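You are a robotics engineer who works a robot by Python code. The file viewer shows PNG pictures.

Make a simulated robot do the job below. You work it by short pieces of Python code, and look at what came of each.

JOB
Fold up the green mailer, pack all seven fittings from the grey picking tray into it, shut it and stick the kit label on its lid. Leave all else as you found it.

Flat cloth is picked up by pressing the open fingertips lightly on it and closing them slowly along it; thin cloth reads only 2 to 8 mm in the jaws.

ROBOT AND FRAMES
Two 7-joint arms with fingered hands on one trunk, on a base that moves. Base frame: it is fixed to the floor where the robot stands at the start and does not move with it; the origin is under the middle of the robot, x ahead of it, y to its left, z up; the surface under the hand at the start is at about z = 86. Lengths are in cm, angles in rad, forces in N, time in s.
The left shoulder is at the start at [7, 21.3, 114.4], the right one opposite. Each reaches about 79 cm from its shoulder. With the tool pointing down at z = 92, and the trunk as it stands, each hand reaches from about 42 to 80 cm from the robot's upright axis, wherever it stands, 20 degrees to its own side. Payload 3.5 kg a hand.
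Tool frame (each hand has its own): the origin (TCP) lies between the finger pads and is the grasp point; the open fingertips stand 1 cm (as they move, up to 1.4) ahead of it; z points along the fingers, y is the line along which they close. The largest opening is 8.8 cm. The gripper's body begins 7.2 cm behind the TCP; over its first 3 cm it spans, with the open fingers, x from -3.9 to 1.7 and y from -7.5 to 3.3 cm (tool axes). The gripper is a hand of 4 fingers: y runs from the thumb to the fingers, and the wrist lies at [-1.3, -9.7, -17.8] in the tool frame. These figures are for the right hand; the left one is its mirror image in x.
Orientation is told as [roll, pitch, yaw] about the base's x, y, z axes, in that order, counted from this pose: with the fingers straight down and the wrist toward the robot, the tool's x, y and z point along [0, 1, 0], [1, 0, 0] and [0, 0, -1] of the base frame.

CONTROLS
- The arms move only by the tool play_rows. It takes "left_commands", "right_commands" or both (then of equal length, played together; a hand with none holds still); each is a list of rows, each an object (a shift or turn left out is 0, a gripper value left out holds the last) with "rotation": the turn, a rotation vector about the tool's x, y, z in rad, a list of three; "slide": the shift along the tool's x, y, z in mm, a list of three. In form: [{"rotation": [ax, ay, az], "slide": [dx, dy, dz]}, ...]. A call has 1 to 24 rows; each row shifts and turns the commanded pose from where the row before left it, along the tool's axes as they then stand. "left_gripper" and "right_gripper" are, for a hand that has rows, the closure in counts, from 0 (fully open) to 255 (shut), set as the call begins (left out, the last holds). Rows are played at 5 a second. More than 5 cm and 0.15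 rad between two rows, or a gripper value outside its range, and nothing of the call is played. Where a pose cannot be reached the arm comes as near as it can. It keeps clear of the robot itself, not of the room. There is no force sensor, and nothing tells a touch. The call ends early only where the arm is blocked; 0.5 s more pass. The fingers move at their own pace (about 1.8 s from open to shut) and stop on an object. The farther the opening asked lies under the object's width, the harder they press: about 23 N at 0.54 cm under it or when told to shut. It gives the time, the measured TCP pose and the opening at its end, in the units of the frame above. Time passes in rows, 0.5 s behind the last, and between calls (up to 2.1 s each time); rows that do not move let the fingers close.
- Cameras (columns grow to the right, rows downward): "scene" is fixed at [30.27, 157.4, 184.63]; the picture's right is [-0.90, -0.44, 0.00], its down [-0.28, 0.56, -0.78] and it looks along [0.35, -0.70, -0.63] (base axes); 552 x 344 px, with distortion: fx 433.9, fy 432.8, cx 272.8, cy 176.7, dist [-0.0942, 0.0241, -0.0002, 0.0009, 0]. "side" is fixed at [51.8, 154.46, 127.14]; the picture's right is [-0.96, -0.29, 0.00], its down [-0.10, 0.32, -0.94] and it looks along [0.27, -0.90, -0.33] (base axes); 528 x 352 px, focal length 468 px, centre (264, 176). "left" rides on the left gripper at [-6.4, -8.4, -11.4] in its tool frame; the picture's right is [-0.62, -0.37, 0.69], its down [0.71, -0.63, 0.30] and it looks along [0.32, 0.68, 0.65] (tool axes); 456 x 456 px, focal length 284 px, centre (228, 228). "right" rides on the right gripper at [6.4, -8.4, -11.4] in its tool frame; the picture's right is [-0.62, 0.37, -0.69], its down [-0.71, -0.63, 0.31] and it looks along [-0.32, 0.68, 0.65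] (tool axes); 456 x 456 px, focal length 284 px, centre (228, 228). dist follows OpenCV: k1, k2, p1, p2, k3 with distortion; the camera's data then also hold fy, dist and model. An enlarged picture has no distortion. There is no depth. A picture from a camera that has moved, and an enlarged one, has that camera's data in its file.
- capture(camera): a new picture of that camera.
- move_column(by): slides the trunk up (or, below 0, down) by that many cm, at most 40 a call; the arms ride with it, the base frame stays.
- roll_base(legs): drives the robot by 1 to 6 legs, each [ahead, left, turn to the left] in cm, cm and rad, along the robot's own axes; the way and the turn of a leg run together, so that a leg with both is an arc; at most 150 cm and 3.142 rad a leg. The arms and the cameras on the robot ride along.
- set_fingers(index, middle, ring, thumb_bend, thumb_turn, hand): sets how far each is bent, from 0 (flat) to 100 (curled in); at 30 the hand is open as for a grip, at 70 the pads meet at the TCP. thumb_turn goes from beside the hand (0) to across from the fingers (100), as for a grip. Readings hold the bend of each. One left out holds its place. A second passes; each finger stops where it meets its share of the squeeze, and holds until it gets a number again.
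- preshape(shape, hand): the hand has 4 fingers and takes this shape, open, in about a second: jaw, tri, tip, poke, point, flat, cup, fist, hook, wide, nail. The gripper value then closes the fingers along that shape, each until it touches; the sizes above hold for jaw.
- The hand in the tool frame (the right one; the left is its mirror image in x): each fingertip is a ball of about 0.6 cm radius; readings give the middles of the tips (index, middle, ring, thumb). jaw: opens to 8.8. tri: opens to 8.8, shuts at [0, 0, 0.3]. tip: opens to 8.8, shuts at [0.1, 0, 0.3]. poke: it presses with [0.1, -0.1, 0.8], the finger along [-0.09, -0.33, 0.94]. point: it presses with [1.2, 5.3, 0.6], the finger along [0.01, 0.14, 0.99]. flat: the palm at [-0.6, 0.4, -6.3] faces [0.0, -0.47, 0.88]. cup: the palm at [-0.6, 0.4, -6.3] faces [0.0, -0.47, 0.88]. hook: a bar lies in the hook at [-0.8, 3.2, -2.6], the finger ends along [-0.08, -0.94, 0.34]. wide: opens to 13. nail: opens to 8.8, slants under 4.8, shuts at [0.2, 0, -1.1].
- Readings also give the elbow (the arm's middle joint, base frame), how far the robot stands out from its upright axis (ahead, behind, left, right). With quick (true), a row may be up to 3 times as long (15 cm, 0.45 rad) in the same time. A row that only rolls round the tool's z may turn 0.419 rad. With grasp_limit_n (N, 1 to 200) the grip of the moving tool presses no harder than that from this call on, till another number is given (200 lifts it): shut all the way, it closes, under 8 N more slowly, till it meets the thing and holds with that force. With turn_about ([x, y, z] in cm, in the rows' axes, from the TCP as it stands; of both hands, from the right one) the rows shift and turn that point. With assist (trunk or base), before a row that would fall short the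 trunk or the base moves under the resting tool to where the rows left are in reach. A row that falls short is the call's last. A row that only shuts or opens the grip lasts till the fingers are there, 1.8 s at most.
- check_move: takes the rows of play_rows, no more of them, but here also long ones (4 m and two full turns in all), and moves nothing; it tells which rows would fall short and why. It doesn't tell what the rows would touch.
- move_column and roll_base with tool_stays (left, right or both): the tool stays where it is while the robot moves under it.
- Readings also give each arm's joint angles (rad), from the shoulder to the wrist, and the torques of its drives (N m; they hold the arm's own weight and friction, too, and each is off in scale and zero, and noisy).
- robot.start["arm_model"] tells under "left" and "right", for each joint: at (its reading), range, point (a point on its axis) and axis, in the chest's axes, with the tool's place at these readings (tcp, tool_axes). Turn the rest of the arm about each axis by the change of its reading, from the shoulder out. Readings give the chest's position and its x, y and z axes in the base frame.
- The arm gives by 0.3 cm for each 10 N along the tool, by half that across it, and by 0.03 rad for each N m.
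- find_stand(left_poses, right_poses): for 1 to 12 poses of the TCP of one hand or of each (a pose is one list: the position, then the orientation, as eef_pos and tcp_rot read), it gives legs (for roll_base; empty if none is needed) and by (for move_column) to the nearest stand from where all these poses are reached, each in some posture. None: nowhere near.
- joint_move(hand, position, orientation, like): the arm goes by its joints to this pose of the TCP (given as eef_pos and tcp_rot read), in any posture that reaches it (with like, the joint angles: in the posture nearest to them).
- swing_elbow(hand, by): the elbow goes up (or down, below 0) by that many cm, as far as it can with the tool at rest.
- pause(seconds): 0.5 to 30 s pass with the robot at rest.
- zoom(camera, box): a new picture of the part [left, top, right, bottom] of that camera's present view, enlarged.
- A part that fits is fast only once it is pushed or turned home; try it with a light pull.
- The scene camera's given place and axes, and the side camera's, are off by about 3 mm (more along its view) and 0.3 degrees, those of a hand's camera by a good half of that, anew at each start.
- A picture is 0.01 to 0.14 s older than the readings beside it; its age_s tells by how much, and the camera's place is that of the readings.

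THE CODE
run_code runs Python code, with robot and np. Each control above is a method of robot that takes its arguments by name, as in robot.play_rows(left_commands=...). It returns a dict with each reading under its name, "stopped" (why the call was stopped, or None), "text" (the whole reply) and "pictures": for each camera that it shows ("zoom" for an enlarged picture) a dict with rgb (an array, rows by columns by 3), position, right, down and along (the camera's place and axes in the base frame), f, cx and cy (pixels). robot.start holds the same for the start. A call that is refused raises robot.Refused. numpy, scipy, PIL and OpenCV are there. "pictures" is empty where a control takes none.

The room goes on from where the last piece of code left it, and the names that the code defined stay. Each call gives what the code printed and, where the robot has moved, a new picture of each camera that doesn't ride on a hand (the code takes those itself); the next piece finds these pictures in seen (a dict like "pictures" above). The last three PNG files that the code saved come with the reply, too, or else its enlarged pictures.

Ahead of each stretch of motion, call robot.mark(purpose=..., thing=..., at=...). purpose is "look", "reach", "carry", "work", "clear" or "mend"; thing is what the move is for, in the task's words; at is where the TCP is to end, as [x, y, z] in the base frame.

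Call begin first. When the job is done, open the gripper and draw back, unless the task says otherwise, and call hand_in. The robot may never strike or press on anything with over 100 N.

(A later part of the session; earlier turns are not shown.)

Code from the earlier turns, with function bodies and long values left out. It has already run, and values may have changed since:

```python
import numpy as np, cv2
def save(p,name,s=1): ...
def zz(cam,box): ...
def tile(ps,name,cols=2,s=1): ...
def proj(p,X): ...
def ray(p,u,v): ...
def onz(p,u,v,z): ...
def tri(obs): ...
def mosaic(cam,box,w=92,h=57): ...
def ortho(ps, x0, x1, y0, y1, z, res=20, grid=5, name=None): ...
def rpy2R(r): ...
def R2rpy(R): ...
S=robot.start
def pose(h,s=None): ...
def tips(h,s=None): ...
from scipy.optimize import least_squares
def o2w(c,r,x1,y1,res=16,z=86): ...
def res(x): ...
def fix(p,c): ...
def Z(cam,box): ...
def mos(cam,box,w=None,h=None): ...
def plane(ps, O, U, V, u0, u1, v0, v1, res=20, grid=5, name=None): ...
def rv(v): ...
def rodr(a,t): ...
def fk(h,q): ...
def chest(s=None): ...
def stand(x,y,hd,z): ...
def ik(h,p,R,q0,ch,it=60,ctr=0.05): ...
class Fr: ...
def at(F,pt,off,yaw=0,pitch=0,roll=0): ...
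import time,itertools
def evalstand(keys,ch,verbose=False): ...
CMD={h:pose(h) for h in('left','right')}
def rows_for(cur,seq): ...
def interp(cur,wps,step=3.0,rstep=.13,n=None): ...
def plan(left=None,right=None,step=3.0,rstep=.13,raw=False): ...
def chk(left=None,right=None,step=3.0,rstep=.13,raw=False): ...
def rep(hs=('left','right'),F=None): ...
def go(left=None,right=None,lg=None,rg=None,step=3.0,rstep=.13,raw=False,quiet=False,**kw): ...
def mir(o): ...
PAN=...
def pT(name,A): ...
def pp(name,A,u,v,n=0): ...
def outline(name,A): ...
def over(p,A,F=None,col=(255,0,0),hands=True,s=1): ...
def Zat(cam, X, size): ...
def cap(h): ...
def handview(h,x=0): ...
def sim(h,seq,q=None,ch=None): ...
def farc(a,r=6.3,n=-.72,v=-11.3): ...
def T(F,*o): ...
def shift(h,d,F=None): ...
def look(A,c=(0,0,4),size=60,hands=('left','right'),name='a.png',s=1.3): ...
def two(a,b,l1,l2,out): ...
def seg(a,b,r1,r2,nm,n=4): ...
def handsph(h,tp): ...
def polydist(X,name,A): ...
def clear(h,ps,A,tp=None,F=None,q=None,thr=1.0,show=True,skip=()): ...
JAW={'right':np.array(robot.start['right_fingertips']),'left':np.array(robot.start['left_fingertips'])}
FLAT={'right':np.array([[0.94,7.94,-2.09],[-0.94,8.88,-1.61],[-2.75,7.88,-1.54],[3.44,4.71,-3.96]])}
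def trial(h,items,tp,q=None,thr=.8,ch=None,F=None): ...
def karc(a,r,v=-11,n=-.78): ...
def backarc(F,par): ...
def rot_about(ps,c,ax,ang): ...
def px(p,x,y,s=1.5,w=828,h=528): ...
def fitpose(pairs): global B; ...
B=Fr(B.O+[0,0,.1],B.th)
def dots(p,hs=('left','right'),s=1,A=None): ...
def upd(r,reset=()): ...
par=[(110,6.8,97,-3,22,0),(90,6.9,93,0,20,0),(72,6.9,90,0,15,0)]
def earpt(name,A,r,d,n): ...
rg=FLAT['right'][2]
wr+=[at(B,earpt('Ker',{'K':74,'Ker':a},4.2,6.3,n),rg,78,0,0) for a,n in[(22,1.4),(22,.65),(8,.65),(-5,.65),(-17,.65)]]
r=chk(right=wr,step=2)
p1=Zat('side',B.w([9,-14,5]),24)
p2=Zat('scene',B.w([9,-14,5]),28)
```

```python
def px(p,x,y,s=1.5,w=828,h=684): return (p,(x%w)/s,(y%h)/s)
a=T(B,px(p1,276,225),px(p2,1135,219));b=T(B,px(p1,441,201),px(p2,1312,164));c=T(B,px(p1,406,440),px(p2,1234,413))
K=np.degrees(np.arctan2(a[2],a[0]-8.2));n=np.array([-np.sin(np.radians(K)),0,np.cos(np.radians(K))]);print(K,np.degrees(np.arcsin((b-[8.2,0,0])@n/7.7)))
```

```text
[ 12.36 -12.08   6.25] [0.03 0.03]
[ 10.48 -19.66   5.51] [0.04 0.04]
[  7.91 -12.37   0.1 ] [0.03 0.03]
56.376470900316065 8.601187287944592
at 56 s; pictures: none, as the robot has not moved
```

```python
def mind(h,ps,A,names,tp,F=None):
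    F=F or B;P,r,nm=handsph(h,tp);Xl=F.l(ps[0]+P@ps[1].T)
    return [round(float((polydist(Xl,n,A)-r).min()),2) for n in names]
ix=FLAT['right'][0];q0=np.array(S['right_joint angles']);ch=chest()
for a in(56,75,95,131):
    out=[]
    for r_,v,y,p,ro in itertools.product([6.3,7.1],[-11.3],[90,97,104,111],[-8,4,16],[0,15,30,45]):
        ps=at(B,karc(a,r_,v),ix,y,p,ro);d=mind('right',ps,{'K':a,'Ker':9,'D':-10},['Ker','Wr','D','K'],FLAT['right'])
        if min(d[:2])<.1 or min(d)<-.1: continue
        q,e,m,pts=ik('right',*ps,q0,ch,40)
        if e<.1 and q[3]>.55: out.append((min(d[:2]),r_,y,p,ro,d,round(q[3],2),round(m,2)))
    out.sort(key=lambda t:-t[0]);print(a);[print('  ',o[1:]) for o in out[:6]]
```

```text
56
75
   (6.3, 90, 16, 30, [0.23, 0.42, 0.51, 0.02], np.float64(0.65), np.float64(0.62))
   (7.1, 90, 16, 30, [0.39, 0.21, 0.27, 0.02], np.float64(0.67), np.float64(0.63))
95
   (6.3, 90, 4, 15, [0.54, 0.58, 0.51, 0.02], np.float64(1.11), np.float64(0.94))
   (6.3, 90, 16, 30, [0.42, 0.61, 0.79, 0.02], np.float64(0.9), np.float64(0.87))
   (7.1, 104, 16, 15, [0.61, 0.42, 0.3, 0.02], np.float64(0.67), np.float64(0.63))
   (7.1, 90, 16, 30, [0.6, 0.41, 0.3, 0.02], np.float64(0.94), np.float64(0.9))
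   (6.3, 97, 4, 15, [0.54, 0.39, 0.57, 0.02], np.float64(0.91), np.float64(0.86))
   (7.1, 97, 16, 15, [0.54, 0.37, 0.3, 0.02], np.float64(0.95), np.float64(0.91))
131
   (6.3, 90, -8, 30, [0.76, 1.02, 0.96, 0.02], np.float64(0.92), np.float64(0.79))
   (6.3, 97, -8, 30, [0.76, 1.19, 0.96, -0.03], np.float64(0.69), np.float64(0.66))
   (6.3, 97, 4, 30, [0.76, 0.82, 0.96, 0.02], np.float64(0.86), np.float64(0.83))
   (6.3, 104, -8, 15, [0.76, 0.79, 0.96, 0.02], np.float64(0.97), np.float64(0.72))
   (6.3, 104, 4, 30, [0.76, 1.19, 0.96, 0.02], np.float64(0.56), np.float64(0.53))
   (6.3, 104, 16, 30, [0.76, 0.91, 0.96, 0.02], np.float64(0.68), np.float64(0.65))
at 56 s; pictures: none, as the robot has not moved
```

```python
for y,p,ro in[(90,16,30),(86,20,30),(88,20,40),(90,22,25)]:
    ps=at(B,karc(56,6.3,-11.3),ix,y,p,ro);q,e,m,pts=ik('right',*ps,q0,ch,40)
    print(y,p,ro,mind('right',ps,{'K':56,'Ker':9,'D':-12},['Ker','Wr','D','K'],FLAT['right']),round(e,2),q[3].round(2),clear('right',ps,{'K':56},FLAT['right'],show=False,skip=list(PAN)))
A0={'F':82,'K':56,'Ker':9,'D':-12}
it=[('a',at(B,[11.5,-23.5,4.5],ix,84,8,12),A0),('b',at(B,[14,-20.5,4.3],ix,86,16,25),A0),('c',at(B,[13.6,-11.5,4.3],ix,86,19,30),A0)]
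for a,r_,y,p,ro in[(56,6.3,87,19,30),(66,6.3,89,17,30),(76,6.3,90,15,30),(88,6.3,91,12,28),(100,6.3,92,8,28),(112,6.3,94,4,28),(124,6.3,95,1,28),(136,6.3,95,-2,28)]:
    it.append((str(a),at(B,karc(a,r_,-11.3),ix,y,p,ro),{'F':82,'K':a,'Ker':9,'D':-10}))
trial('right',it,FLAT['right'],thr=.6);chk(right=[i[1] for i in it],step=2);
```

```text
90 16 30 [0.06, -0.38, 0.28, -0.04] 0.6 0.06 []
86 20 30 [-0.07, -0.45, 0.34, -0.08] 0.0 0.6 []
88 20 40 [0.0, 0.01, 0.44, 0.02] 1.02 0.05 []
90 22 25 [-0.28, -0.49, 0.33, -0.1] 0.0 0.47 []
a ik 0.0/1.13 []
b ik 0.0/0.53 []
c ik 0.1/0.22 ['Ker:th2 -0.7']
56 ik 0.0/0.50 ['K:idx2 -0.1', 'D:idx2 0.3', 'Ker:idx2 -0.0', 'Wr:idx1 -0.4']
66 ik 0.0/0.54 ['K:idxT 0.0', 'D:idx2 0.4', 'Ker:th2 0.1', 'Wr:idx1 0.1']
76 ik 0.0/0.63 ['K:idxT 0.0', 'D:idx2 0.5', 'Ker:th2 0.3', 'Wr:idx2 0.5']
88 ik 0.0/0.76 ['K:idxT 0.0', 'Ker:thT 0.5']
100 ik 0.0/0.82 ['K:idxT 0.0', 'Wr:thT -0.0']
112 ik 0.0/0.83 ['K:idxT 0.0', 'Wr:thT -0.4']
124 ik 0.0/0.83 ['K:idxT 0.0', 'Wr:thT 0.4']
136 ik 0.0/0.81 ['K:midT -0.0']
check 15 rows: every row is in reach
right fingertips at the last pose, as now bent (base frame): [[70.2, 35.4, 91.2], [71.7, 36.0, 90.0], [73.4, 34.9, 89.4], [68.3, 32.5, 94.1]]
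at 56 s; pictures: scene, side
```

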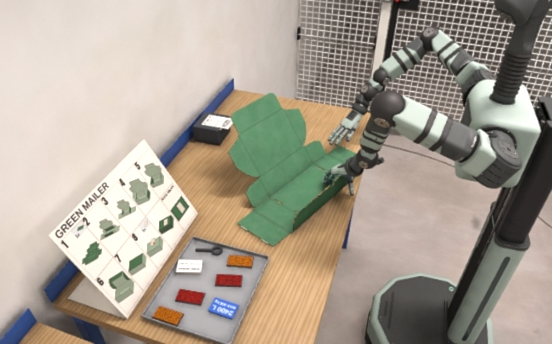

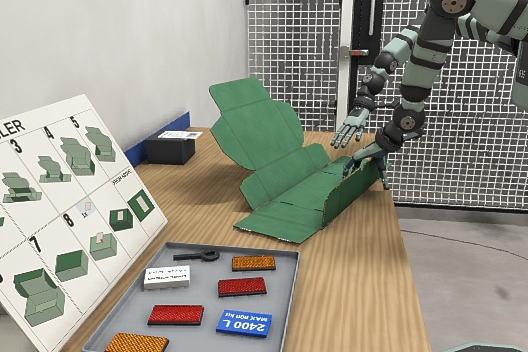

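```python
def pathclear(h,wps,A,tp,names,step=1.5,cur=None):
    for ps in interp(cur or CMD[h],wps,step,.1):
        print(B.l(ps[0]+ps[1]@tp[0]).round(1),dict(zip(names,mind(h,ps,A,names,tp))))
app=[at(B,[11,-23.5,5],ix,84,8,12),at(B,[13.6,-20.5,5.3],ix,86,16,28),at(B,[13.0,-14,5.2],ix,87,19,31),at(B,karc(56,6.4,-11.3,-.9),ix,87,19,31)]
pathclear('right',app,A0,FLAT['right'],['Ker','Wr','K','D'])
```

```text
[  6.5 -23.    4.8] {'Ker': 1.73, 'Wr': 9.11, 'K': 9.37, 'D': 10.89}
[  7.9 -23.1   4.9] {'Ker': 1.61, 'Wr': 8.47, 'K': 9.28, 'D': 10.57}
[  9.4 -23.3   4.9] {'Ker': 2.04, 'Wr': 7.94, 'K': 9.33, 'D': 10.42}
[ 10.8 -23.5   5. ] {'Ker': 2.67, 'Wr': 7.53, 'K': 9.53, 'D': 10.46}
[ 11.7 -22.7   5.1] {'Ker': 2.07, 'Wr': 6.66, 'K': 8.79, 'D': 9.65}
[ 12.5 -21.7   5.2] {'Ker': 1.79, 'Wr': 5.82, 'K': 8.0, 'D': 8.81}
[ 13.3 -20.8   5.3] {'Ker': 2.09, 'Wr': 5.14, 'K': 7.32, 'D': 8.07}
[ 13.5 -19.6   5.3] {'Ker': 1.9, 'Wr': 4.36, 'K': 6.27, 'D': 6.99}
[ 13.4 -18.2   5.3] {'Ker': 1.47, 'Wr': 3.38, 'K': 5.04, 'D': 5.73}
[ 13.3 -16.8   5.2] {'Ker': 0.91, 'Wr': 2.47, 'K': 3.77, 'D': 4.54}
[ 13.1 -15.5   5.2] {'Ker': 0.38, 'Wr': 1.58, 'K': 2.43, 'D': 3.26}
[ 13.  -14.1   5.2] {'Ker': 0.19, 'Wr': 0.71, 'K': 1.16, 'D': 1.99}
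[ 12.8 -12.7   5. ] {'Ker': 0.17, 'Wr': -0.02, 'K': 0.24, 'D': 1.02}
[ 12.5 -11.3   4.8] {'Ker': 0.03, 'Wr': -0.3, 'K': 0.06, 'D': 0.35}
at 56 s; pictures: none, as the robot has not moved
```

```python
robot.mark(purpose='work',thing='green mailer back wall',at=[float(v) for v in it[-1][1][0]])
r=chk(right=app+[i[1] for i in it[4:10]],step=2)
if 'short' not in r['text']:
    go(right=app,step=2.2,quiet=True)
    go(right=[i[1] for i in it[4:10]],step=.9,rstep=.08);rep(['left']);print(S['right_joint torques'])
    look({'F':82,'K':120,'Ker':9,'D':-4},(2,-3,10),56)
```

```text
check 14 rows: every row is in reach
right fingertips at the last pose, as now bent (base frame): [[71.3, 35.2, 92.0], [72.8, 35.7, 90.8], [74.5, 34.7, 90.1], [69.3, 32.1, 94.7]]
right tcp [69.71 27.18 89.77] box [  5.95 -19.09   3.49] err [0.16 0.1  0.24] rot [ 0.007  0.004 -0.025] w 0.0 
   tips [[6.02, -10.72, 6.17], [7.05, -10.13, 4.72], [8.93, -10.75, 4.1], [4.42, -14.63, 8.68]] q [1.623, 0.464, 0.705, 0.937, 0.03, -1.114, -1.325]
left tcp [59.34 42.56 87.45] box [-8.14 -7.03  1.17] err [ 0.32 -0.15  0.86] rot [ 0.005 -0.036  0.004] w 8.6 
   tips [[-3.36, -8.0, 0.77], [-3.29, -6.47, 0.8], [-3.01, -5.24, 1.01], [-12.99, -6.59, 1.12]] q [1.99, 0.017, 0.59, 1.929, 0.328, 0.478, -0.382]
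[13.85, -1.73, 3.38, 1.34, -0.91, -1.21, -0.06]
at 61 s; pictures: scene, side, a.png
```

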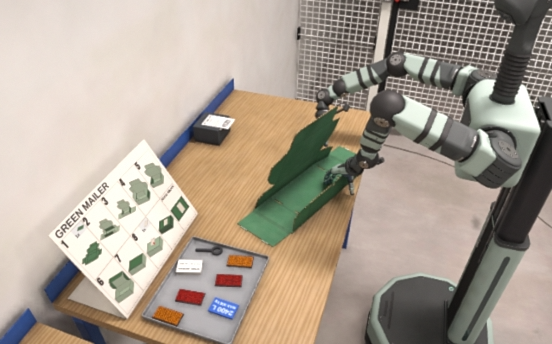

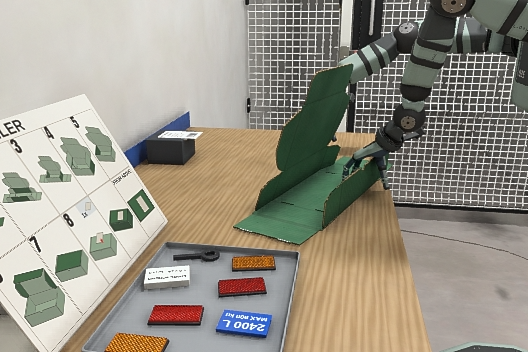

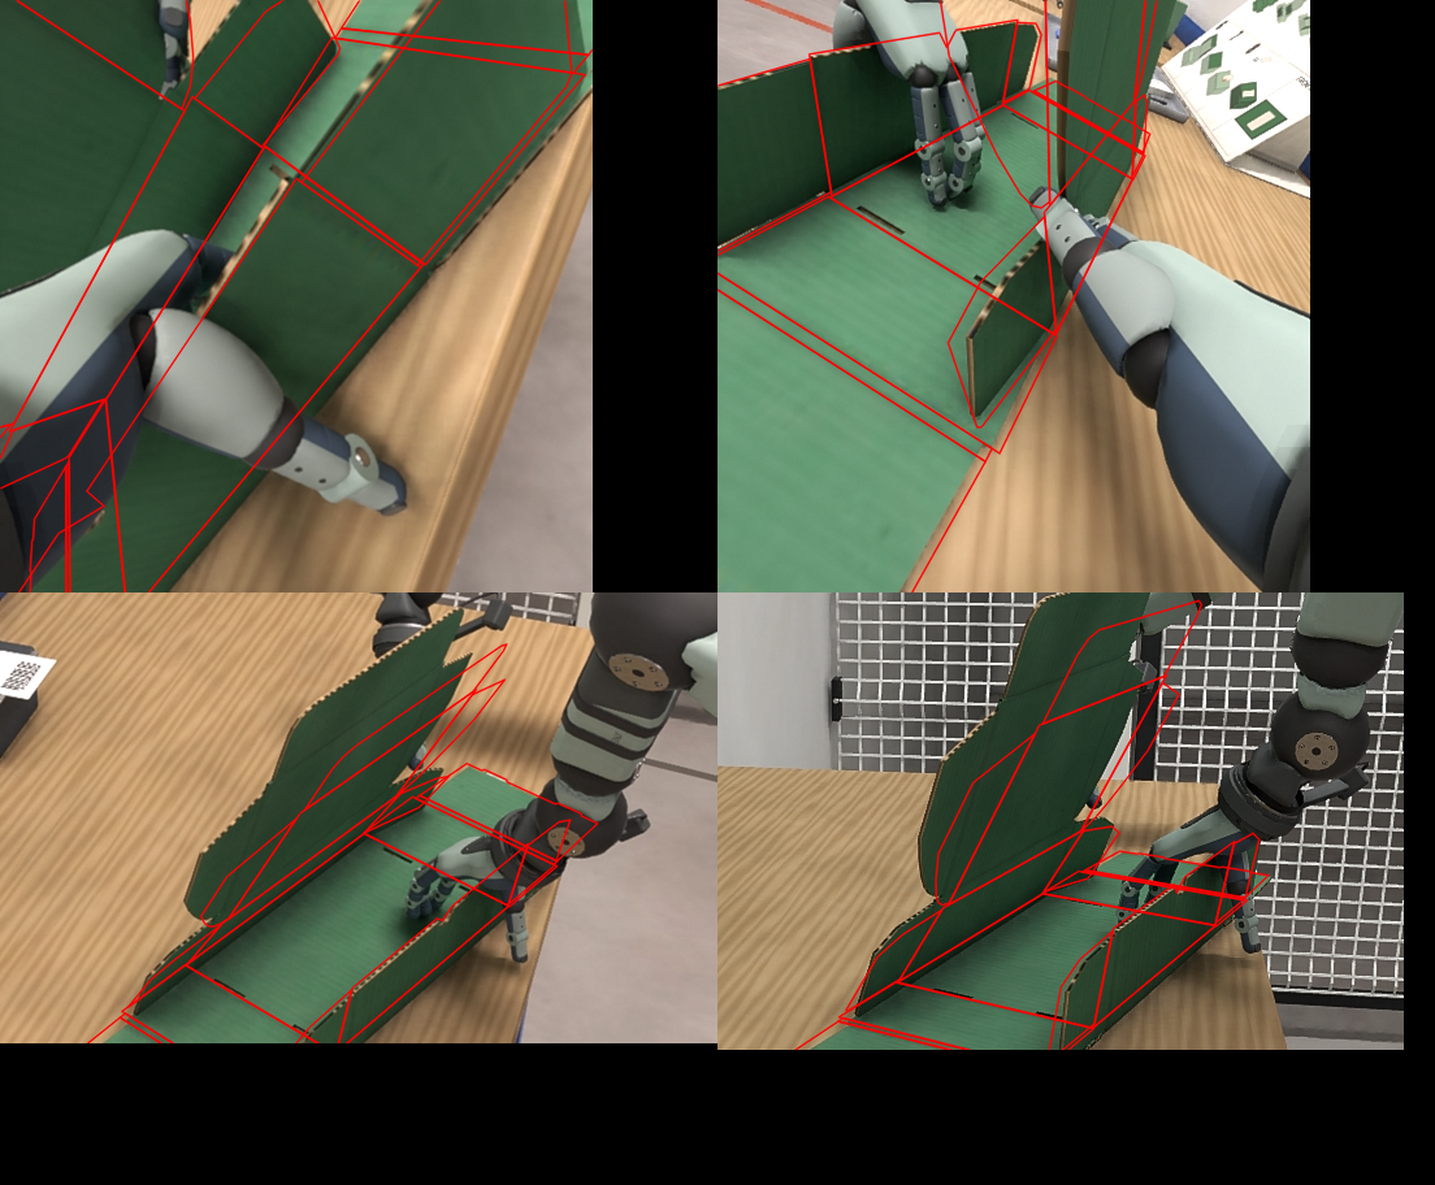

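```python
wr=[at(B,karc(a,r_,-11.3),ix,y,p,ro) for a,r_,y,p,ro in[(134,6.3,95,-2,27),(144,6.3,95,-4,24)]]
clear('right',wr[-1],{'F':82,'K':135,'Ker':5,'D':-3},FLAT['right'])
clear('left',pose('left'),{'F':82,'K':136,'Ker':5,'D':0},q=S['left_joint angles'],thr=3)
r=chk(right=wr,step=.6)
if 'short' not in r['text']:
    go(right=wr,step=.5,rstep=.08);rep(['left']);print(S['right_joint torques'])
    look({'F':82,'K':135,'Ker':5,'D':-2},(2,-3,10),56)
```

```text
K:midT -0.5, D:idx2 0.6, Ker:idx2 0.4, Wr:thT 0.1
    base:idxT 0.2, F:th1 0.5, D:flange 1.7, T:wrist 0.6, table:idxT 0.4
check 3 rows: every row is in reach
right fingertips at the last pose, as now bent (base frame): [[69.9, 35.9, 90.8], [71.2, 36.1, 89.4], [72.9, 35.1, 89.0], [67.5, 32.7, 93.5]]
right tcp [68.41 27.3  89.24] box [  4.67 -19.32   2.96] err [ 0.17 -0.01  0.41] rot [ 0.014 -0.002 -0.017] w 0.0 
   tips [[3.67, -10.96, 5.25], [5.28, -10.25, 3.65], [7.22, -10.83, 3.24], [2.52, -14.61, 7.69]] q [1.717, 0.445, 0.607, 1.093, 0.052, -0.983, -1.361]
left tcp [59.1  42.67 87.46] box [-8.4  -6.99  1.18] err [ 0.05 -0.11  0.87] rot [ 0.005 -0.034  0.004] w 8.67 
   tips [[-3.63, -7.96, 0.77], [-3.57, -6.55, 0.7], [-3.27, -5.19, 1.01], [-13.25, -6.55, 1.14]] q [1.988, 0.017, 0.59, 1.929, 0.33, 0.475, -0.382]
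[11.85, -1.2, 2.69, 0.99, -0.57, -1.11, -0.03]
at 63 s; pictures: scene, side, a.png
```

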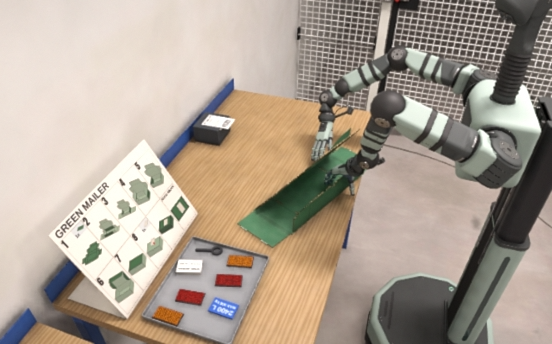

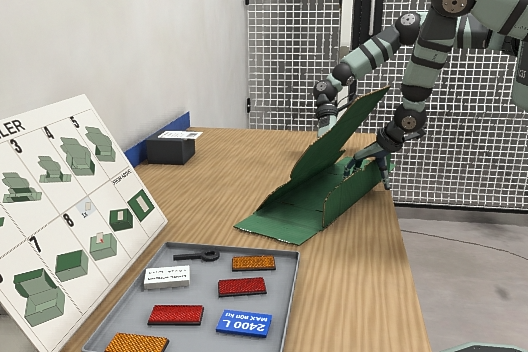

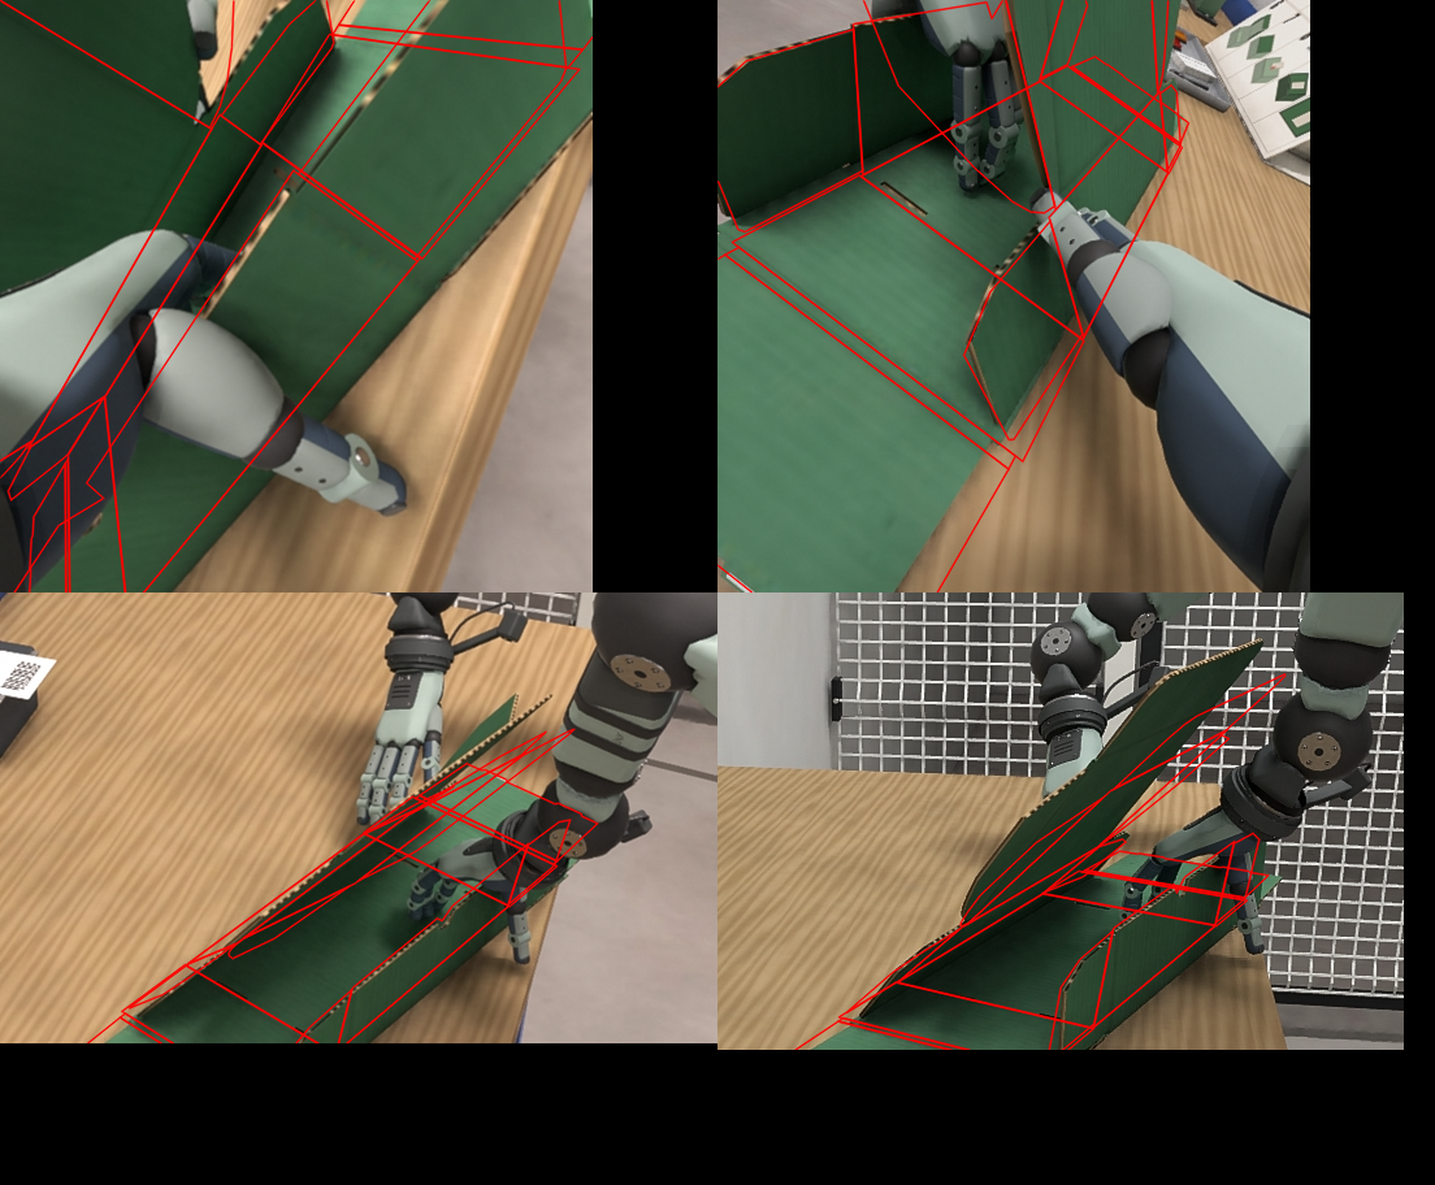

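```python
go(right=[shift('right',[-.55,0,-.6])],step=.4);rep(['left'])
pk=Zat('side',B.w([0,0,12]),50);pk2=Zat('scene',B.w([0,0,12]),56)
wr=[at(B,karc(a,r_,-11.3,n)+[-.6,0,0],ix,y,p,ro) for a,r_,n,y,p,ro in[(132,6.4,-.8,95,-2,26),(115,6.4,-.8,94,2,27),(98,6.4,-.8,92,7,27),(80,6.4,-.8,90,10,27)]]
go(right=wr,step=1.5);rep(['left'])
tile([over(pk,{'F':82,'K':138}),over(pk2,{'F':82,'K':138})],'b.png',2,1.3)
look({'F':82,'K':90,'Ker':3,'D':-2},(2,-3,10),56)
```

```text
right tcp [67.75 27.66 88.85] box [  3.94 -19.15   2.57] err [-0.01  0.16  0.62] rot [ 0.026 -0.007 -0.011] w 0.0 
   tips [[2.93, -10.95, 4.67], [4.49, -10.09, 3.37], [6.44, -10.65, 2.96], [1.93, -14.34, 7.48]] q [1.712, 0.449, 0.609, 1.11, 0.042, -0.965, -1.367]
left tcp [59.04 42.72 87.4 ] box [-8.47 -6.96  1.12] err [-0.02 -0.08  0.81] rot [ 0.005 -0.028  0.005] w 8.66 
   tips [[-3.7, -7.92, 0.68], [-3.46, -6.52, 0.77], [-3.34, -5.16, 0.92], [-13.32, -6.52, 1.11]] q [1.986, 0.016, 0.588, 1.927, 0.33, 0.471, -0.384]
right tcp [72.65 26.75 88.89] box [  8.9  -18.72   2.61] err [ 0.13  0.03 -0.06] rot [-0.001  0.003 -0.008] w 8.07 
   tips [[9.69, -11.1, 6.06], [11.23, -10.24, 5.01], [13.01, -11.04, 4.33], [8.11, -14.69, 8.48]] q [1.492, 0.517, 0.846, 0.819, -0.061, -1.086, -1.283]
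left tcp [59.09 42.62 87.21] box [-8.39 -7.04  0.93] err [ 0.06 -0.16  0.62] rot [ 0.004 -0.03   0.002] w 8.68 
   tips [[-3.63, -8.02, 0.5], [-3.1, -6.71, 0.54], [-3.26, -5.25, 0.74], [-13.25, -6.59, 0.91]] q [1.986, 0.016, 0.588, 1.927, 0.325, 0.475, -0.386]
at 66 s; pictures: scene, side, b.png, a.png
```

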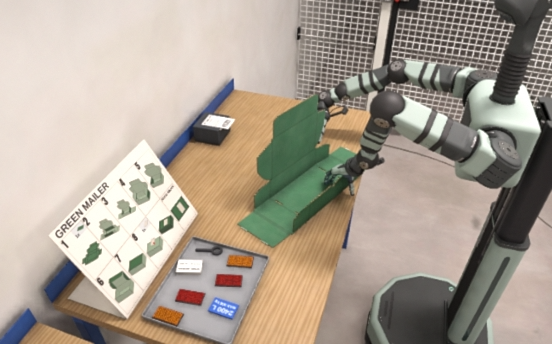

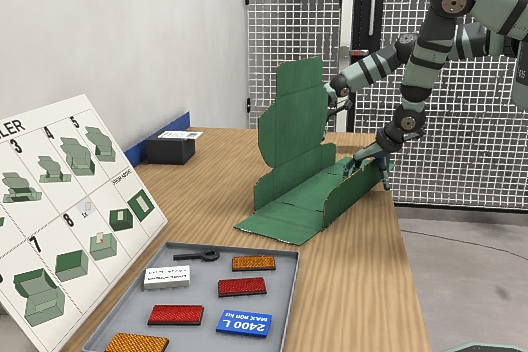

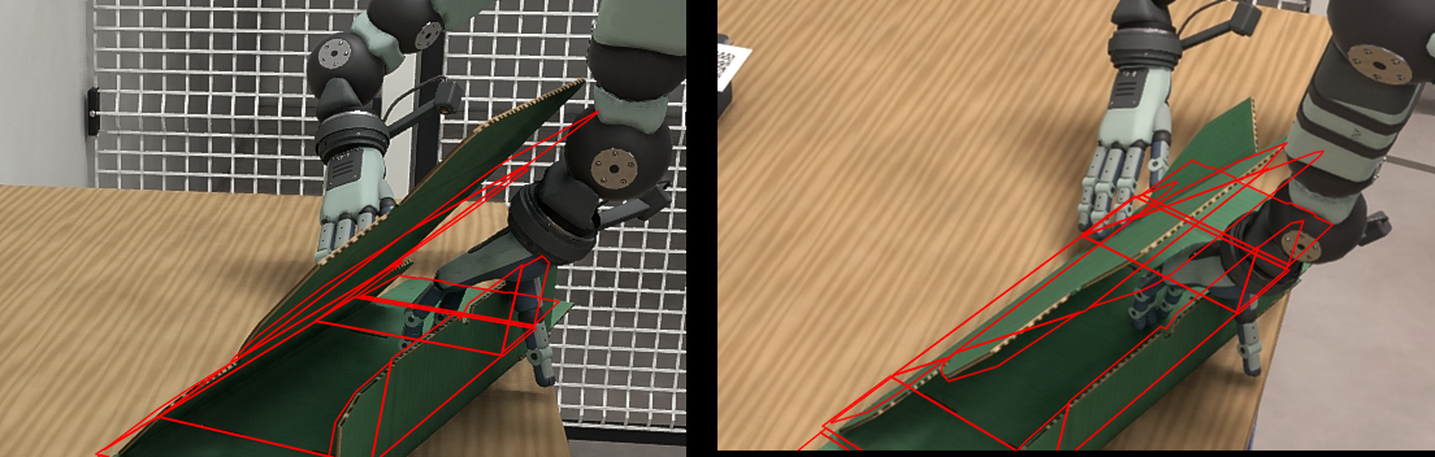

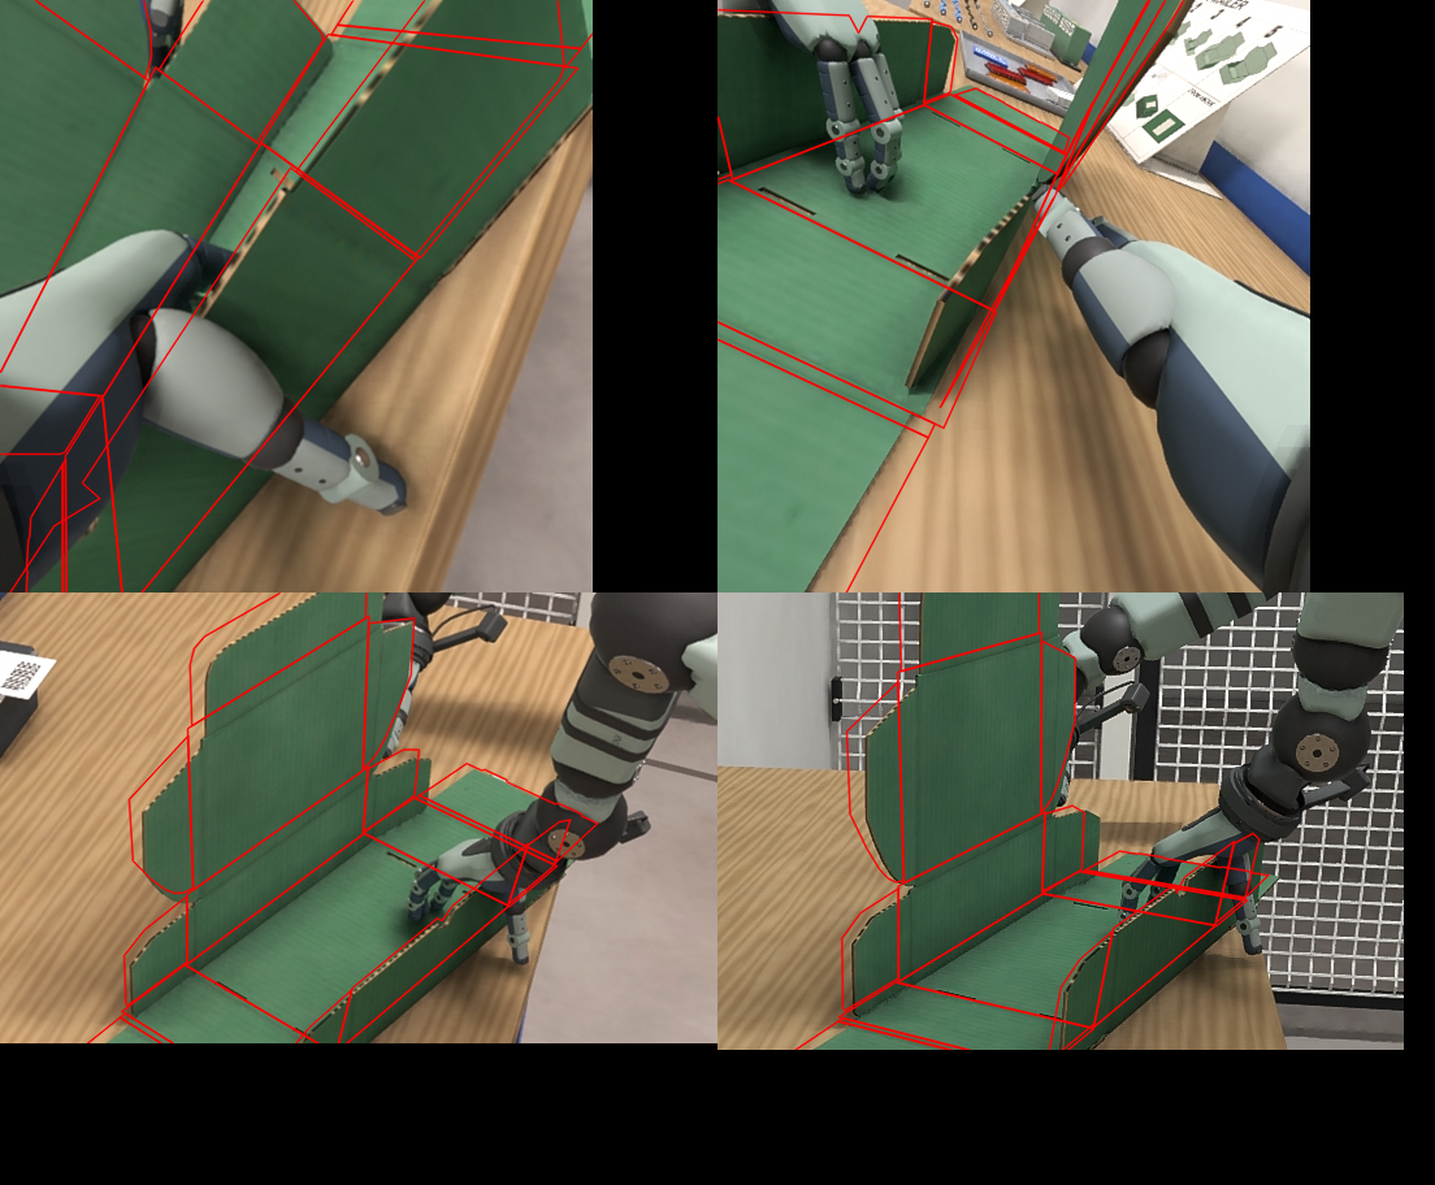

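```python
SLOTS=[[(su*2.7,sv*12.2),(su*6,sv*12.2)] for su in(1,-1) for sv in(1,-1)]
def edge_samples(names):
    L=[]
    for n in names:
        o=np.array(PAN[n][3],float)
        for a,b in zip(o,np.roll(o,-1,0)):
            d=np.linalg.norm(b-a)
            if d<1: continue
            for t in (np.arange(int(d/.8))+.5)/int(d/.8): L.append((n,a+(b-a)*t,(b-a)/d))
    return L
def visible(Xl,cam,A,own):
    vis=np.ones(len(Xl),bool)
    for n in PAN:
        R,t=pT(n,A);c=(cam-t)@R;Y=(Xl-t)@R
        s=c[2]/(c[2]-Y[:,2]+1e-9);k=(s>0)&(s<1)&(np.abs(Y[:,2])>.25)&(own!=n)
        o=np.array(PAN[n][3],np.float32)
        for i in np.where(k&vis)[0]:
            P=c+(Y[i]-c)*s[i]
            if cv2.pointPolygonTest(o,(float(P[0]),float(P[1])),True)>-.1: vis[i]=False
    return vis
def autofit(pics,A,free,pose_free=True,rads=(1.2,.8,.5,.3,.25),names=None):
    global B
    A=dict(A);L=edge_samples(names or [n for n in PAN if n[0]!='R'])
    own=np.array([l[0] for l in L]);uv=np.array([[*l[1],-.05] for l in L]);tg=np.array([[*l[2],0] for l in L])
    G=[]
    for p in pics:
        im=cv2.GaussianBlur(np.asarray(p['rgb']).astype(np.float32),(0,0),1.0);lg=np.log(im+12)
        hsv=cv2.cvtColor(np.asarray(p['rgb']),cv2.COLOR_RGB2HSV);green=((hsv[...,0]>50)&(hsv[...,0]<82)&(hsv[...,1]>65)).astype(np.float32)
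        wood=((hsv[...,0]>5)&(hsv[...,0]<32)&(hsv[...,1]>55)).astype(np.float32)
        G.append((lg,green,wood))
    def pts(x):
        A2=dict(A);A2.update({n:x[3+i] for i,n in enumerate(free)});F=Fr(B.w([x[0],x[1],0]),B.th+np.radians(x[2]))
        X=np.zeros_like(uv);Tg=np.zeros_like(uv)
        for n in set(own):
            R,t=pT(n,A2);k=own==n;X[k]=uv[k]@R.T+t;Tg[k]=tg[k]@R.T
        return X,Tg,F,A2
    x=np.r_[0,0,0,[A.get(n,0) for n in free]].astype(float);x0=x.copy()
    for rad in rads:
        X,Tg,F,A2=pts(x);M=[]
        for p,(lg,green,wood) in zip(pics,G):
            Xw=F.w(X);dep=(Xw-p['position'])@p['along'];q=proj(p,Xw);q2=proj(p,F.w(X+.1*Tg));t=q2-q;tn=np.linalg.norm(t,axis=1);t/=tn[:,None]+1e-9;nr=np.c_[-t[:,1],t[:,0]]
            H,W_=green.shape;ok=(dep>3)&(q[:,0]>8)&(q[:,0]<W_-8)&(q[:,1]>8)&(q[:,1]<H-8)
            ok[ok]=visible(X[ok],F.l(p['position']),A2,own[ok]);idx=np.where(ok)[0]
            if not len(idx):continue
            sc=p['f']/dep[idx];ss=np.linspace(-1,1,41);off=ss[None]*(rad*sc)[:,None]
            P=q[idx,None]+off[...,None]*nr[idx,None]-.5;dl=np.maximum(1.5,.07*sc)[:,None,None]*nr[idx,None]
            smp=lambda im,P:cv2.remap(im,P[...,0].astype(np.float32),P[...,1].astype(np.float32),cv2.INTER_LINEAR)
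            g=np.linalg.norm(smp(lg,P+dl)-smp(lg,P-dl),axis=-1)
            ga,gb=smp(green,P+2*dl),smp(green,P-2*dl);wa,wb=smp(wood,P+2*dl),smp(wood,P-2*dl)
            g=g*np.maximum(ga,gb)*(.25+.75*np.minimum(ga+wa,gb+wb).clip(0,1))
            sg=np.sqrt(g)*np.exp(-ss**2/1.2);j=sg.argmax(1);gm=g[np.arange(len(idx)),j];k=gm>.08
            M.append((p,idx[k],(P[np.arange(len(idx)),j]+.5)[k],nr[idx][k],sc[k],np.minimum(gm[k]/.25,1)))
        def rs(x):
            X,_,F,_=pts(x);Xw=F.w(X)
            r=[w*((proj(p,Xw[i])-P)*nr).sum(1)/sc/.1 for p,i,P,nr,sc,w in M]
            return np.concatenate(r+[(x-x0)/np.r_[[3,3,10] if pose_free else [.001]*3,[40]*len(free)]])
        so=least_squares(rs,x,loss='soft_l1' if rad>.6 else 'cauchy',f_scale=1.);x=so.x
    X,Tg,F,A2=pts(x);B=F
    print('pose',x[:3].round(2),B.O.round(2),round(np.degrees(B.th),2),{n:round(A2[n],1) for n in free},'n',len(so.fun),'med',np.median(np.abs(so.fun)).round(2))
    return {k:float(v) for k,v in A2.items()}
def pics(c=(2,0,9),size=56,hands=('left','right')): return [cap(h) for h in hands]+[Zat('scene',B.w(c),size*1.15),Zat('side',B.w(c),size)]
def show(P,A,name='a.png',s=1.3): tile([over(p,A) for p in P],name,2,s)
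P=pics()
B=Fr(B.w([-.6,0,0]),B.th-np.radians(.8))
A=autofit(P,{'F':82,'K':92,'Ker':6,'D':-2,'Wr':-10},['F','K','D','T','Ker','Kel','Fer','Fel','Wr','Wl']);show(P,A)
```

```text
pose [-0.72  0.56  0.89] [67.94 48.07 86.28] -15.35 {'F': np.float64(88.2), 'K': np.float64(90.3), 'D': np.float64(0.9), 'T': np.float64(-2.5), 'Ker': np.float64(7.5), 'Kel': np.float64(-0.1), 'Fer': np.float64(-0.8), 'Fel': np.float64(2.1), 'Wr': np.float64(-12.6), 'Wl': np.float64(-0.3)} n 1680 med 0.32
at 66 s; pictures: a.png
```

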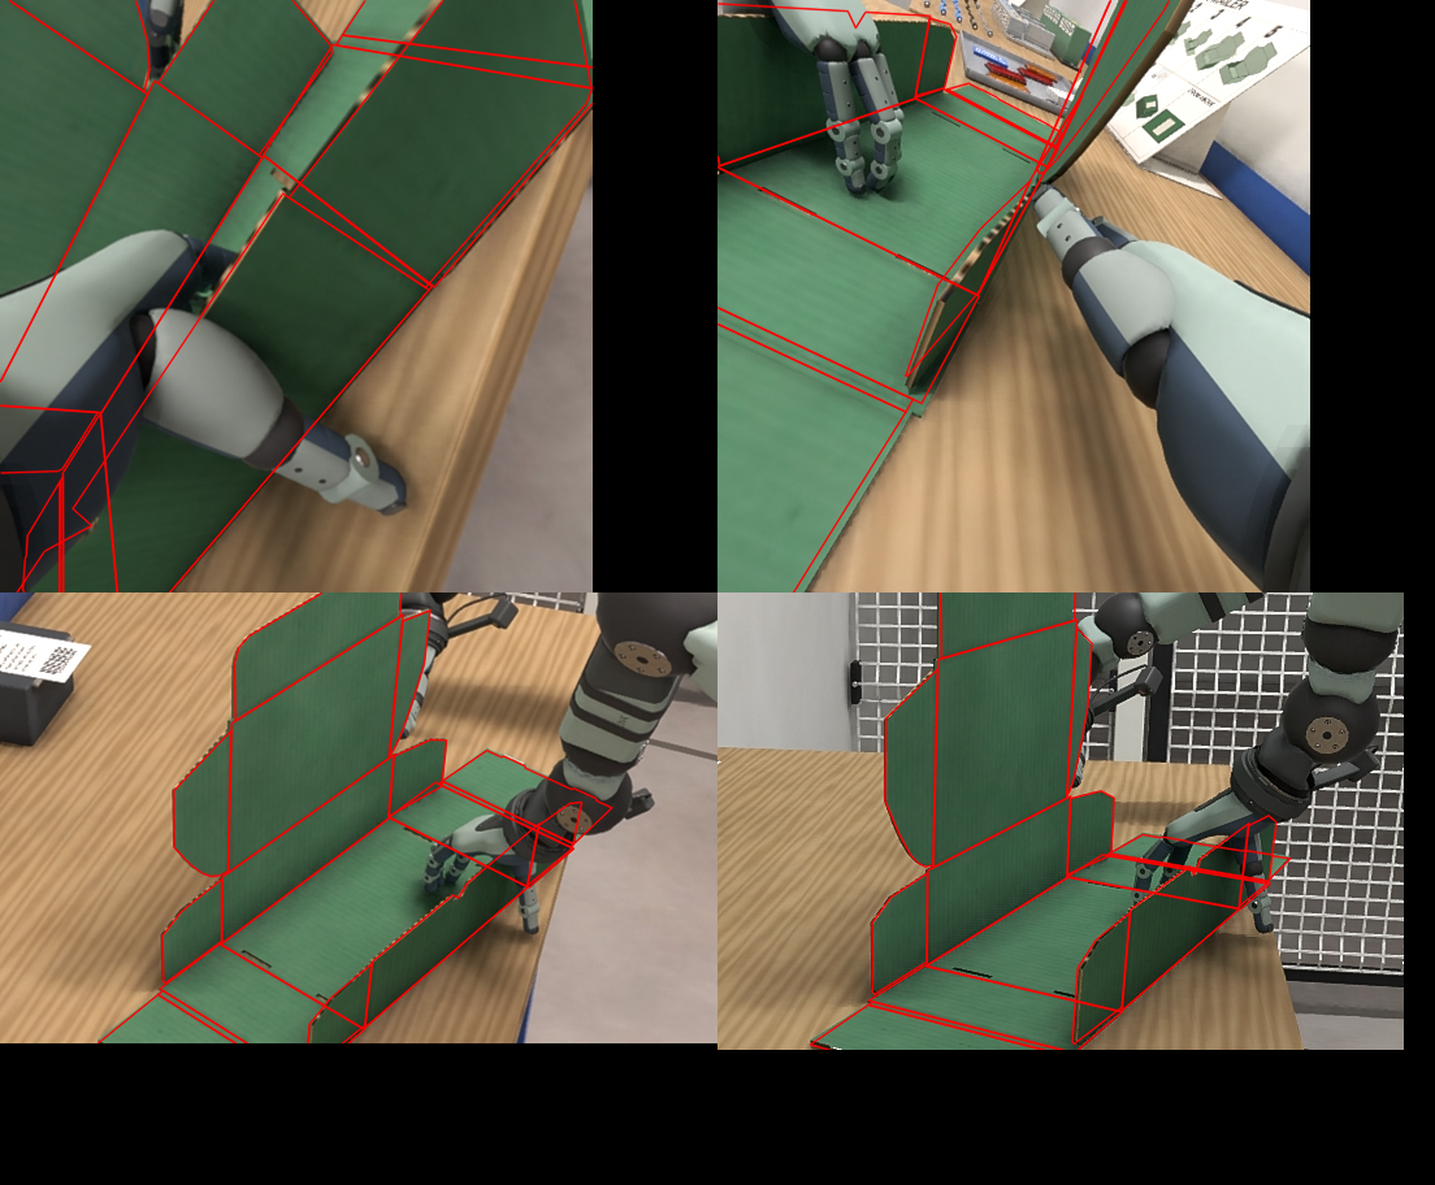

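```python
def ear_pose(h,name,A,a,tp,yaw,pitch=0,roll=0,d=5.2,r=2.8,gap=.68,ref=1,use=(0,1,2)):
    A2=dict(A);A2[name]=a;R=B.ori(yaw,pitch,roll);Rp,t=pT(name,A2);nin=Rp[:,2]
    c=earpt(name,A2,r,d,0);off=(np.asarray(tp)[list(use)]-tp[ref])@R.T@B.R
    c=c-nin*(gap+(off@nin).max())
    return (B.w(c)-R@tp[ref],R),A2
A.update(F=90,K=90,D=0,T=-2,Fer=0,Fel=0)
holdL=at(B,[-1.9,2.4,-.15],JAW['left'][1],0,-3)
print('hold',clear('left',holdL,A,JAW['left'],show=False,thr=1.5),clear('left',holdL,{**A,'Fer':135,'Ker':135,'Or':90,'Rr':45,'Ir':45},JAW['left'],show=False,thr=3,skip=['base','F']))
FR=FLAT['right']
itK=[('pre0',at(B,[11.3,-15,4.2],FR[1],92,5,15),A),('pre',at(B,[11.2,-18.3,3.0],FR[1],95,0,3),A)]
for a,y in[(7,95),(25,95),(45,92),(65,86),(85,78),(105,70),(122,64),(137,60)]:
    ps,A2=ear_pose('right','Ker',A,a,FR,y);itK.append((str(a),ps,A2))
q=trial('right',itK,FR,thr=.6)
A1={**A,'Ker':90}
itF=[('o1',at(B,[2.5,-13.5,3.2],FR[1],64),{**A,'Ker':100}),('o2',at(B,[-1,-19,3.4],FR[1],70),A1),('o3',at(B,[-5.5,-23,3.4],FR[1],74),A1),('o4',at(B,[-11.3,-22.6,3.2],FR[1],76),A1),('o5',at(B,[-11.8,-18.8,2.9],FR[1],76),A1)]
for a,y in[(0,76),(20,78),(42,82),(65,88),(85,94),(105,98),(122,101),(137,102)]:
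    ps,A2=ear_pose('right','Fer',A1,a,FR,y);itF.append((str(a),ps,A2))
_c=CMD['right'];CMD['right']=itK[-1][1];trial('right',itF,FR,q=q,thr=.6);CMD['right']=_c
```

```text
hold ['base:idxT -0.6', 'F:th1 -0.5', 'table:midT -0.5'] ['table:midT -0.5']
pre0 ik 0.0/1.00 ['Ker:thT 0.1']
pre ik 0.0/1.00 []
7 ik 0.0/1.00 ['Ker:idxT -0.1']
25 ik 0.0/1.00 ['Ker:idxT -0.1']
45 ik 0.0/0.85 ['Ker:idxT -0.1']
65 ik 0.0/0.71 ['Ker:idxT -0.1']
85 ik 0.0/0.60 ['Ker:midT -0.1']
105 ik 0.0/0.54 ['Ker:midT -0.1']
122 ik 0.0/0.54 ['Ker:midT -0.1']
137 ik 0.0/0.56 ['Ker:midT -0.1']
o1 ik 0.0/0.44 []
o2 ik 0.0/0.30 []
o3 ik 0.0/0.16 []
o4 ik 0.5/0.02 []
o5 ik 0.0/0.04 []
0 ik 0.0/0.09 ['Fer:ringT -0.1']
20 ik 0.0/0.17 ['Fer:ringT -0.1']
42 ik 0.0/0.30 ['Fer:ringT -0.1']
65 ik 0.0/0.44 ['Fer:midT -0.1']
85 ik 0.0/0.56 ['Fer:midT -0.1']
105 ik 0.0/0.64 ['Fer:midT -0.1']
122 ik 0.0/0.69 ['Fer:midT -0.1']
137 ik 0.0/0.70 ['Fer:idxT -0.1']
at 66 s; pictures: none, as the robot has not moved
```

```python
def flapA(A,sn,O,I): return {**A,'O'+sn:O,'R'+sn:I/2,'I'+sn:I/2}
def flappt(sn,O,I,s,u=0,n=-.78): return pp('I'+sn,flapA({},sn,O,I),u,(21.3+s)*(1 if sn=='l' else -1),n)
A2_={**A,'Ker':90,'Fer':90}
itS=[('s0',at(B,[-4,-17,4],FR[1],95),A2_),('s1',at(B,[-9.5,-28.5,2.5],FR[1],72,6),A2_),('s2',at(B,[-9.6,-29,-1.6],FR[1],68,10),A2_),('s3',at(B,[-6.7,-27,-1.6],FR[1],68,10),A2_)]
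for O,I,s,u,y,p in[(5,3,5.7,-6.5,68,10),(15,10,5.4,-5,72,10),(30,25,5.2,-2.5,80,8),(45,40,5.1,-1,86,5),(60,55,5,-.3,90,2),(75,72,4.9,0,90,0),(88,90,4.8,0,90,-4),(90,105,4.7,0,90,-8)]:
    itS.append(('%d/%d'%(O,I),at(B,flappt('r',O,I,s,u),FR[1],y,p),flapA(A2_,'r',O,I)))
itS+=[('j%d'%i,at(B,p,[0,0,0],90,pt),None) for i,(p,pt) in enumerate([([-.7,-14,12],20),([-.7,-11,5],5),([-.7,-12.4,3.5],0)])]
def ikpath(h,poses,ch,q=None,cur=None):
    q=np.array(S[h+'_joint angles']) if q is None else q;cur=cur or poses[0];o=[]
    for k in range(3): q,e,m,pts=ik(h,*cur,q,ch,40)
    for ps in poses:
        for p_ in interp(cur,[ps],8,.4): q,e,m,pts=ik(h,*p_,q,ch,25)
        cur=ps;o.append(round(float(m),2) if e<.3 else -round(float(e),1))
    return o
c0,R_=chest();hd=S['robot x, y, heading'][2]
for dx,dy,dz in[(0,0,0),(-5,0,0),(-8,0,0),(-5,5,0),(-8,4,-4),(-3,8,0)]:
    ch=stand(c0[0]+dx,c0[1]+dy,hd,c0[2]+dz)
    print(dx,dy,dz,ikpath('right',[i[1] for i in itK[1::3]+itF[::2]+itS],ch),ikpath('left',[holdL],ch))
```

```text
0 0 0 [0.97, 0.85, 0.54, 0.44, 0.16, 0.04, 0.17, 0.44, 0.64, 0.7, 0.47, 0.09, 0.21, 0.27, 0.21, 0.2, 0.27, 0.36, 0.47, 0.55, 0.64, 0.68, 0.59, 0.78, 0.79] [0.67]
-5 0 0 [0.86, 0.91, 0.75, 0.63, 0.33, 0.19, 0.34, 0.64, 0.86, 0.8, 0.68, 0.22, 0.33, 0.41, 0.34, 0.36, 0.46, 0.57, 0.68, 0.76, 0.7, 0.66, 0.82, 0.72, 0.69] [0.72]
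-8 0 0 [0.5, 0.91, 0.85, 0.76, 0.44, 0.29, 0.45, 0.76, 0.86, 0.79, 0.81, 0.31, 0.41, 0.49, 0.43, 0.46, 0.57, 0.7, 0.76, 0.83, 0.72, 0.67, 0.97, 0.71, 0.68] [0.68]
-5 5 0 [0.77, 0.97, 0.73, 0.62, 0.37, 0.19, 0.35, 0.65, 0.86, 0.8, 0.7, 0.3, 0.41, 0.48, 0.42, 0.44, 0.54, 0.63, 0.67, 0.69, 0.62, 0.59, 0.83, 0.69, 0.67] [0.64]
-8 4 -4 [0.57, 0.96, 0.8, 0.68, 0.4, 0.21, 0.38, 0.7, 0.93, 0.86, 0.77, 0.28, 0.36, 0.44, 0.39, 0.44, 0.59, 0.59, 0.63, 0.68, 0.6, 0.57, 0.8, 0.67, 0.65] [0.63]
-3 8 0 [0.89, 1.0, 0.65, 0.54, 0.34, 0.15, 0.3, 0.59, 0.79, 0.77, 0.65, 0.32, 0.43, 0.49, 0.43, 0.44, 0.52, 0.6, 0.64, 0.68, 0.61, 0.59, 0.75, 0.71, 0.69] [0.61]
at 66 s; pictures: none, as the robot has not moved
```

```python
holdL=at(B,[-2.2,2.4,-.15],JAW['left'][1],0,-3)
wl=[shift('left',[0,.3,2.4]),at(B,[-2.2,2.4,2.2],JAW['left'][1],0,-3),at(B,[-2.2,2.4,1.0],JAW['left'][1],0,-3)]
wr=[at(B,[12.3,-12,4.8],FR[1],92,9,24),at(B,[11.8,-15.5,4.2],FR[1],93,5,15),at(B,[11.4,-18.3,3.0],FR[1],95,0,3)]
robot.mark(purpose='work',thing='green mailer back right ear',at=[float(v) for v in itK[-1][1][0]])
Q=plan(wl,wr,step=2)
Lq=Q['left']+interp(wl[-1],[holdL],n=2);Rq=Q['right']
r=chk(Lq,Rq,raw=True)
if 'short' not in r['text']:
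    go(Lq,Rq,raw=True)
    r=chk(right=[i[1] for i in itK[2:]],step=1.2)
    if 'short' not in r['text']:
        go(right=[i[1] for i in itK[2:]],step=1.2,rstep=.1);rep(['left'])
        P=pics((2,-6,6),46);A=autofit(P,{**A,'Ker':132},['F','K','D','Ker']);show(P,A)
```

```text
check 9 rows: every row is in reach
left fingertips at the last pose, as now bent (base frame): [[65.8, 49.7, 86.3], [66.7, 50.9, 86.2], [66.8, 52.3, 86.5], [56.5, 52.7, 87.0]]
right fingertips at the last pose, as now bent (base frame): [[72.1, 27.1, 89.8], [74.0, 27.5, 89.4], [75.8, 26.5, 89.6], [69.2, 24.3, 91.9]]
left tcp [61.45 51.28 87.28] box [-7.11  1.38  1.  ] err [ 0.05 -0.11  0.64] rot [ 0.002 -0.018 -0.001] w 8.64 
   tips [[-2.27, 0.85, 0.52], [-2.31, 2.31, 0.54], [-2.17, 3.64, 0.75], [-11.98, 1.36, 1.04]] q [1.998, 0.201, 0.452, 1.895, 0.206, 0.41, -0.52]
right tcp [71.37 18.99 87.74] box [ 11.01 -27.13   1.46] err [-0.15  0.1   0.02] rot [-0.001  0.003 -0.008] w 8.07 
   tips [[9.58, -19.17, 3.57], [11.3, -18.16, 3.05], [13.27, -18.75, 3.28], [7.46, -22.6, 5.72]] q [1.808, 0.656, 0.51, 1.283, 0.012, -0.674, -1.691]
check 16 rows: every row is in reach
right fingertips at the last pose, as now bent (base frame): [[67.7, 39.0, 89.6], [69.5, 38.3, 89.2], [70.4, 36.4, 89.5], [63.6, 38.5, 91.5]]
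right tcp [62.51 32.77 87.44] box [ -1.19 -16.19   1.16] err [-0.09  0.24 -0.03] rot [ 0.002  0.003 -0.002] w 0.0 
   tips [[1.97, -8.69, 3.29], [4.07, -8.93, 2.82], [5.36, -10.53, 3.14], [-1.72, -10.34, 5.25]] q [1.871, 0.52, 0.674, 1.957, 0.26, 0.398, -0.991]
left tcp [61.44 51.31 87.26] box [-7.13  1.4   0.98] err [ 0.03 -0.09  0.62] rot [-0.    -0.02  -0.001] w 8.69 
   tips [[-2.29, 0.88, 0.51], [-1.94, 2.32, 0.49], [-2.19, 3.67, 0.73], [-12.0, 1.39, 1.01]] q [2.002, 0.202, 0.454, 1.897, 0.208, 0.407, -0.518]
pose [ 0.05 -0.11  0.11] [67.96 47.95 86.28] -15.25 {'F': np.float64(88.6), 'K': np.float64(84.8), 'D': np.float64(-0.4), 'Ker': np.float64(140.3)} n 1356 med 0.3
at 74 s; pictures: scene, side, a.png
```

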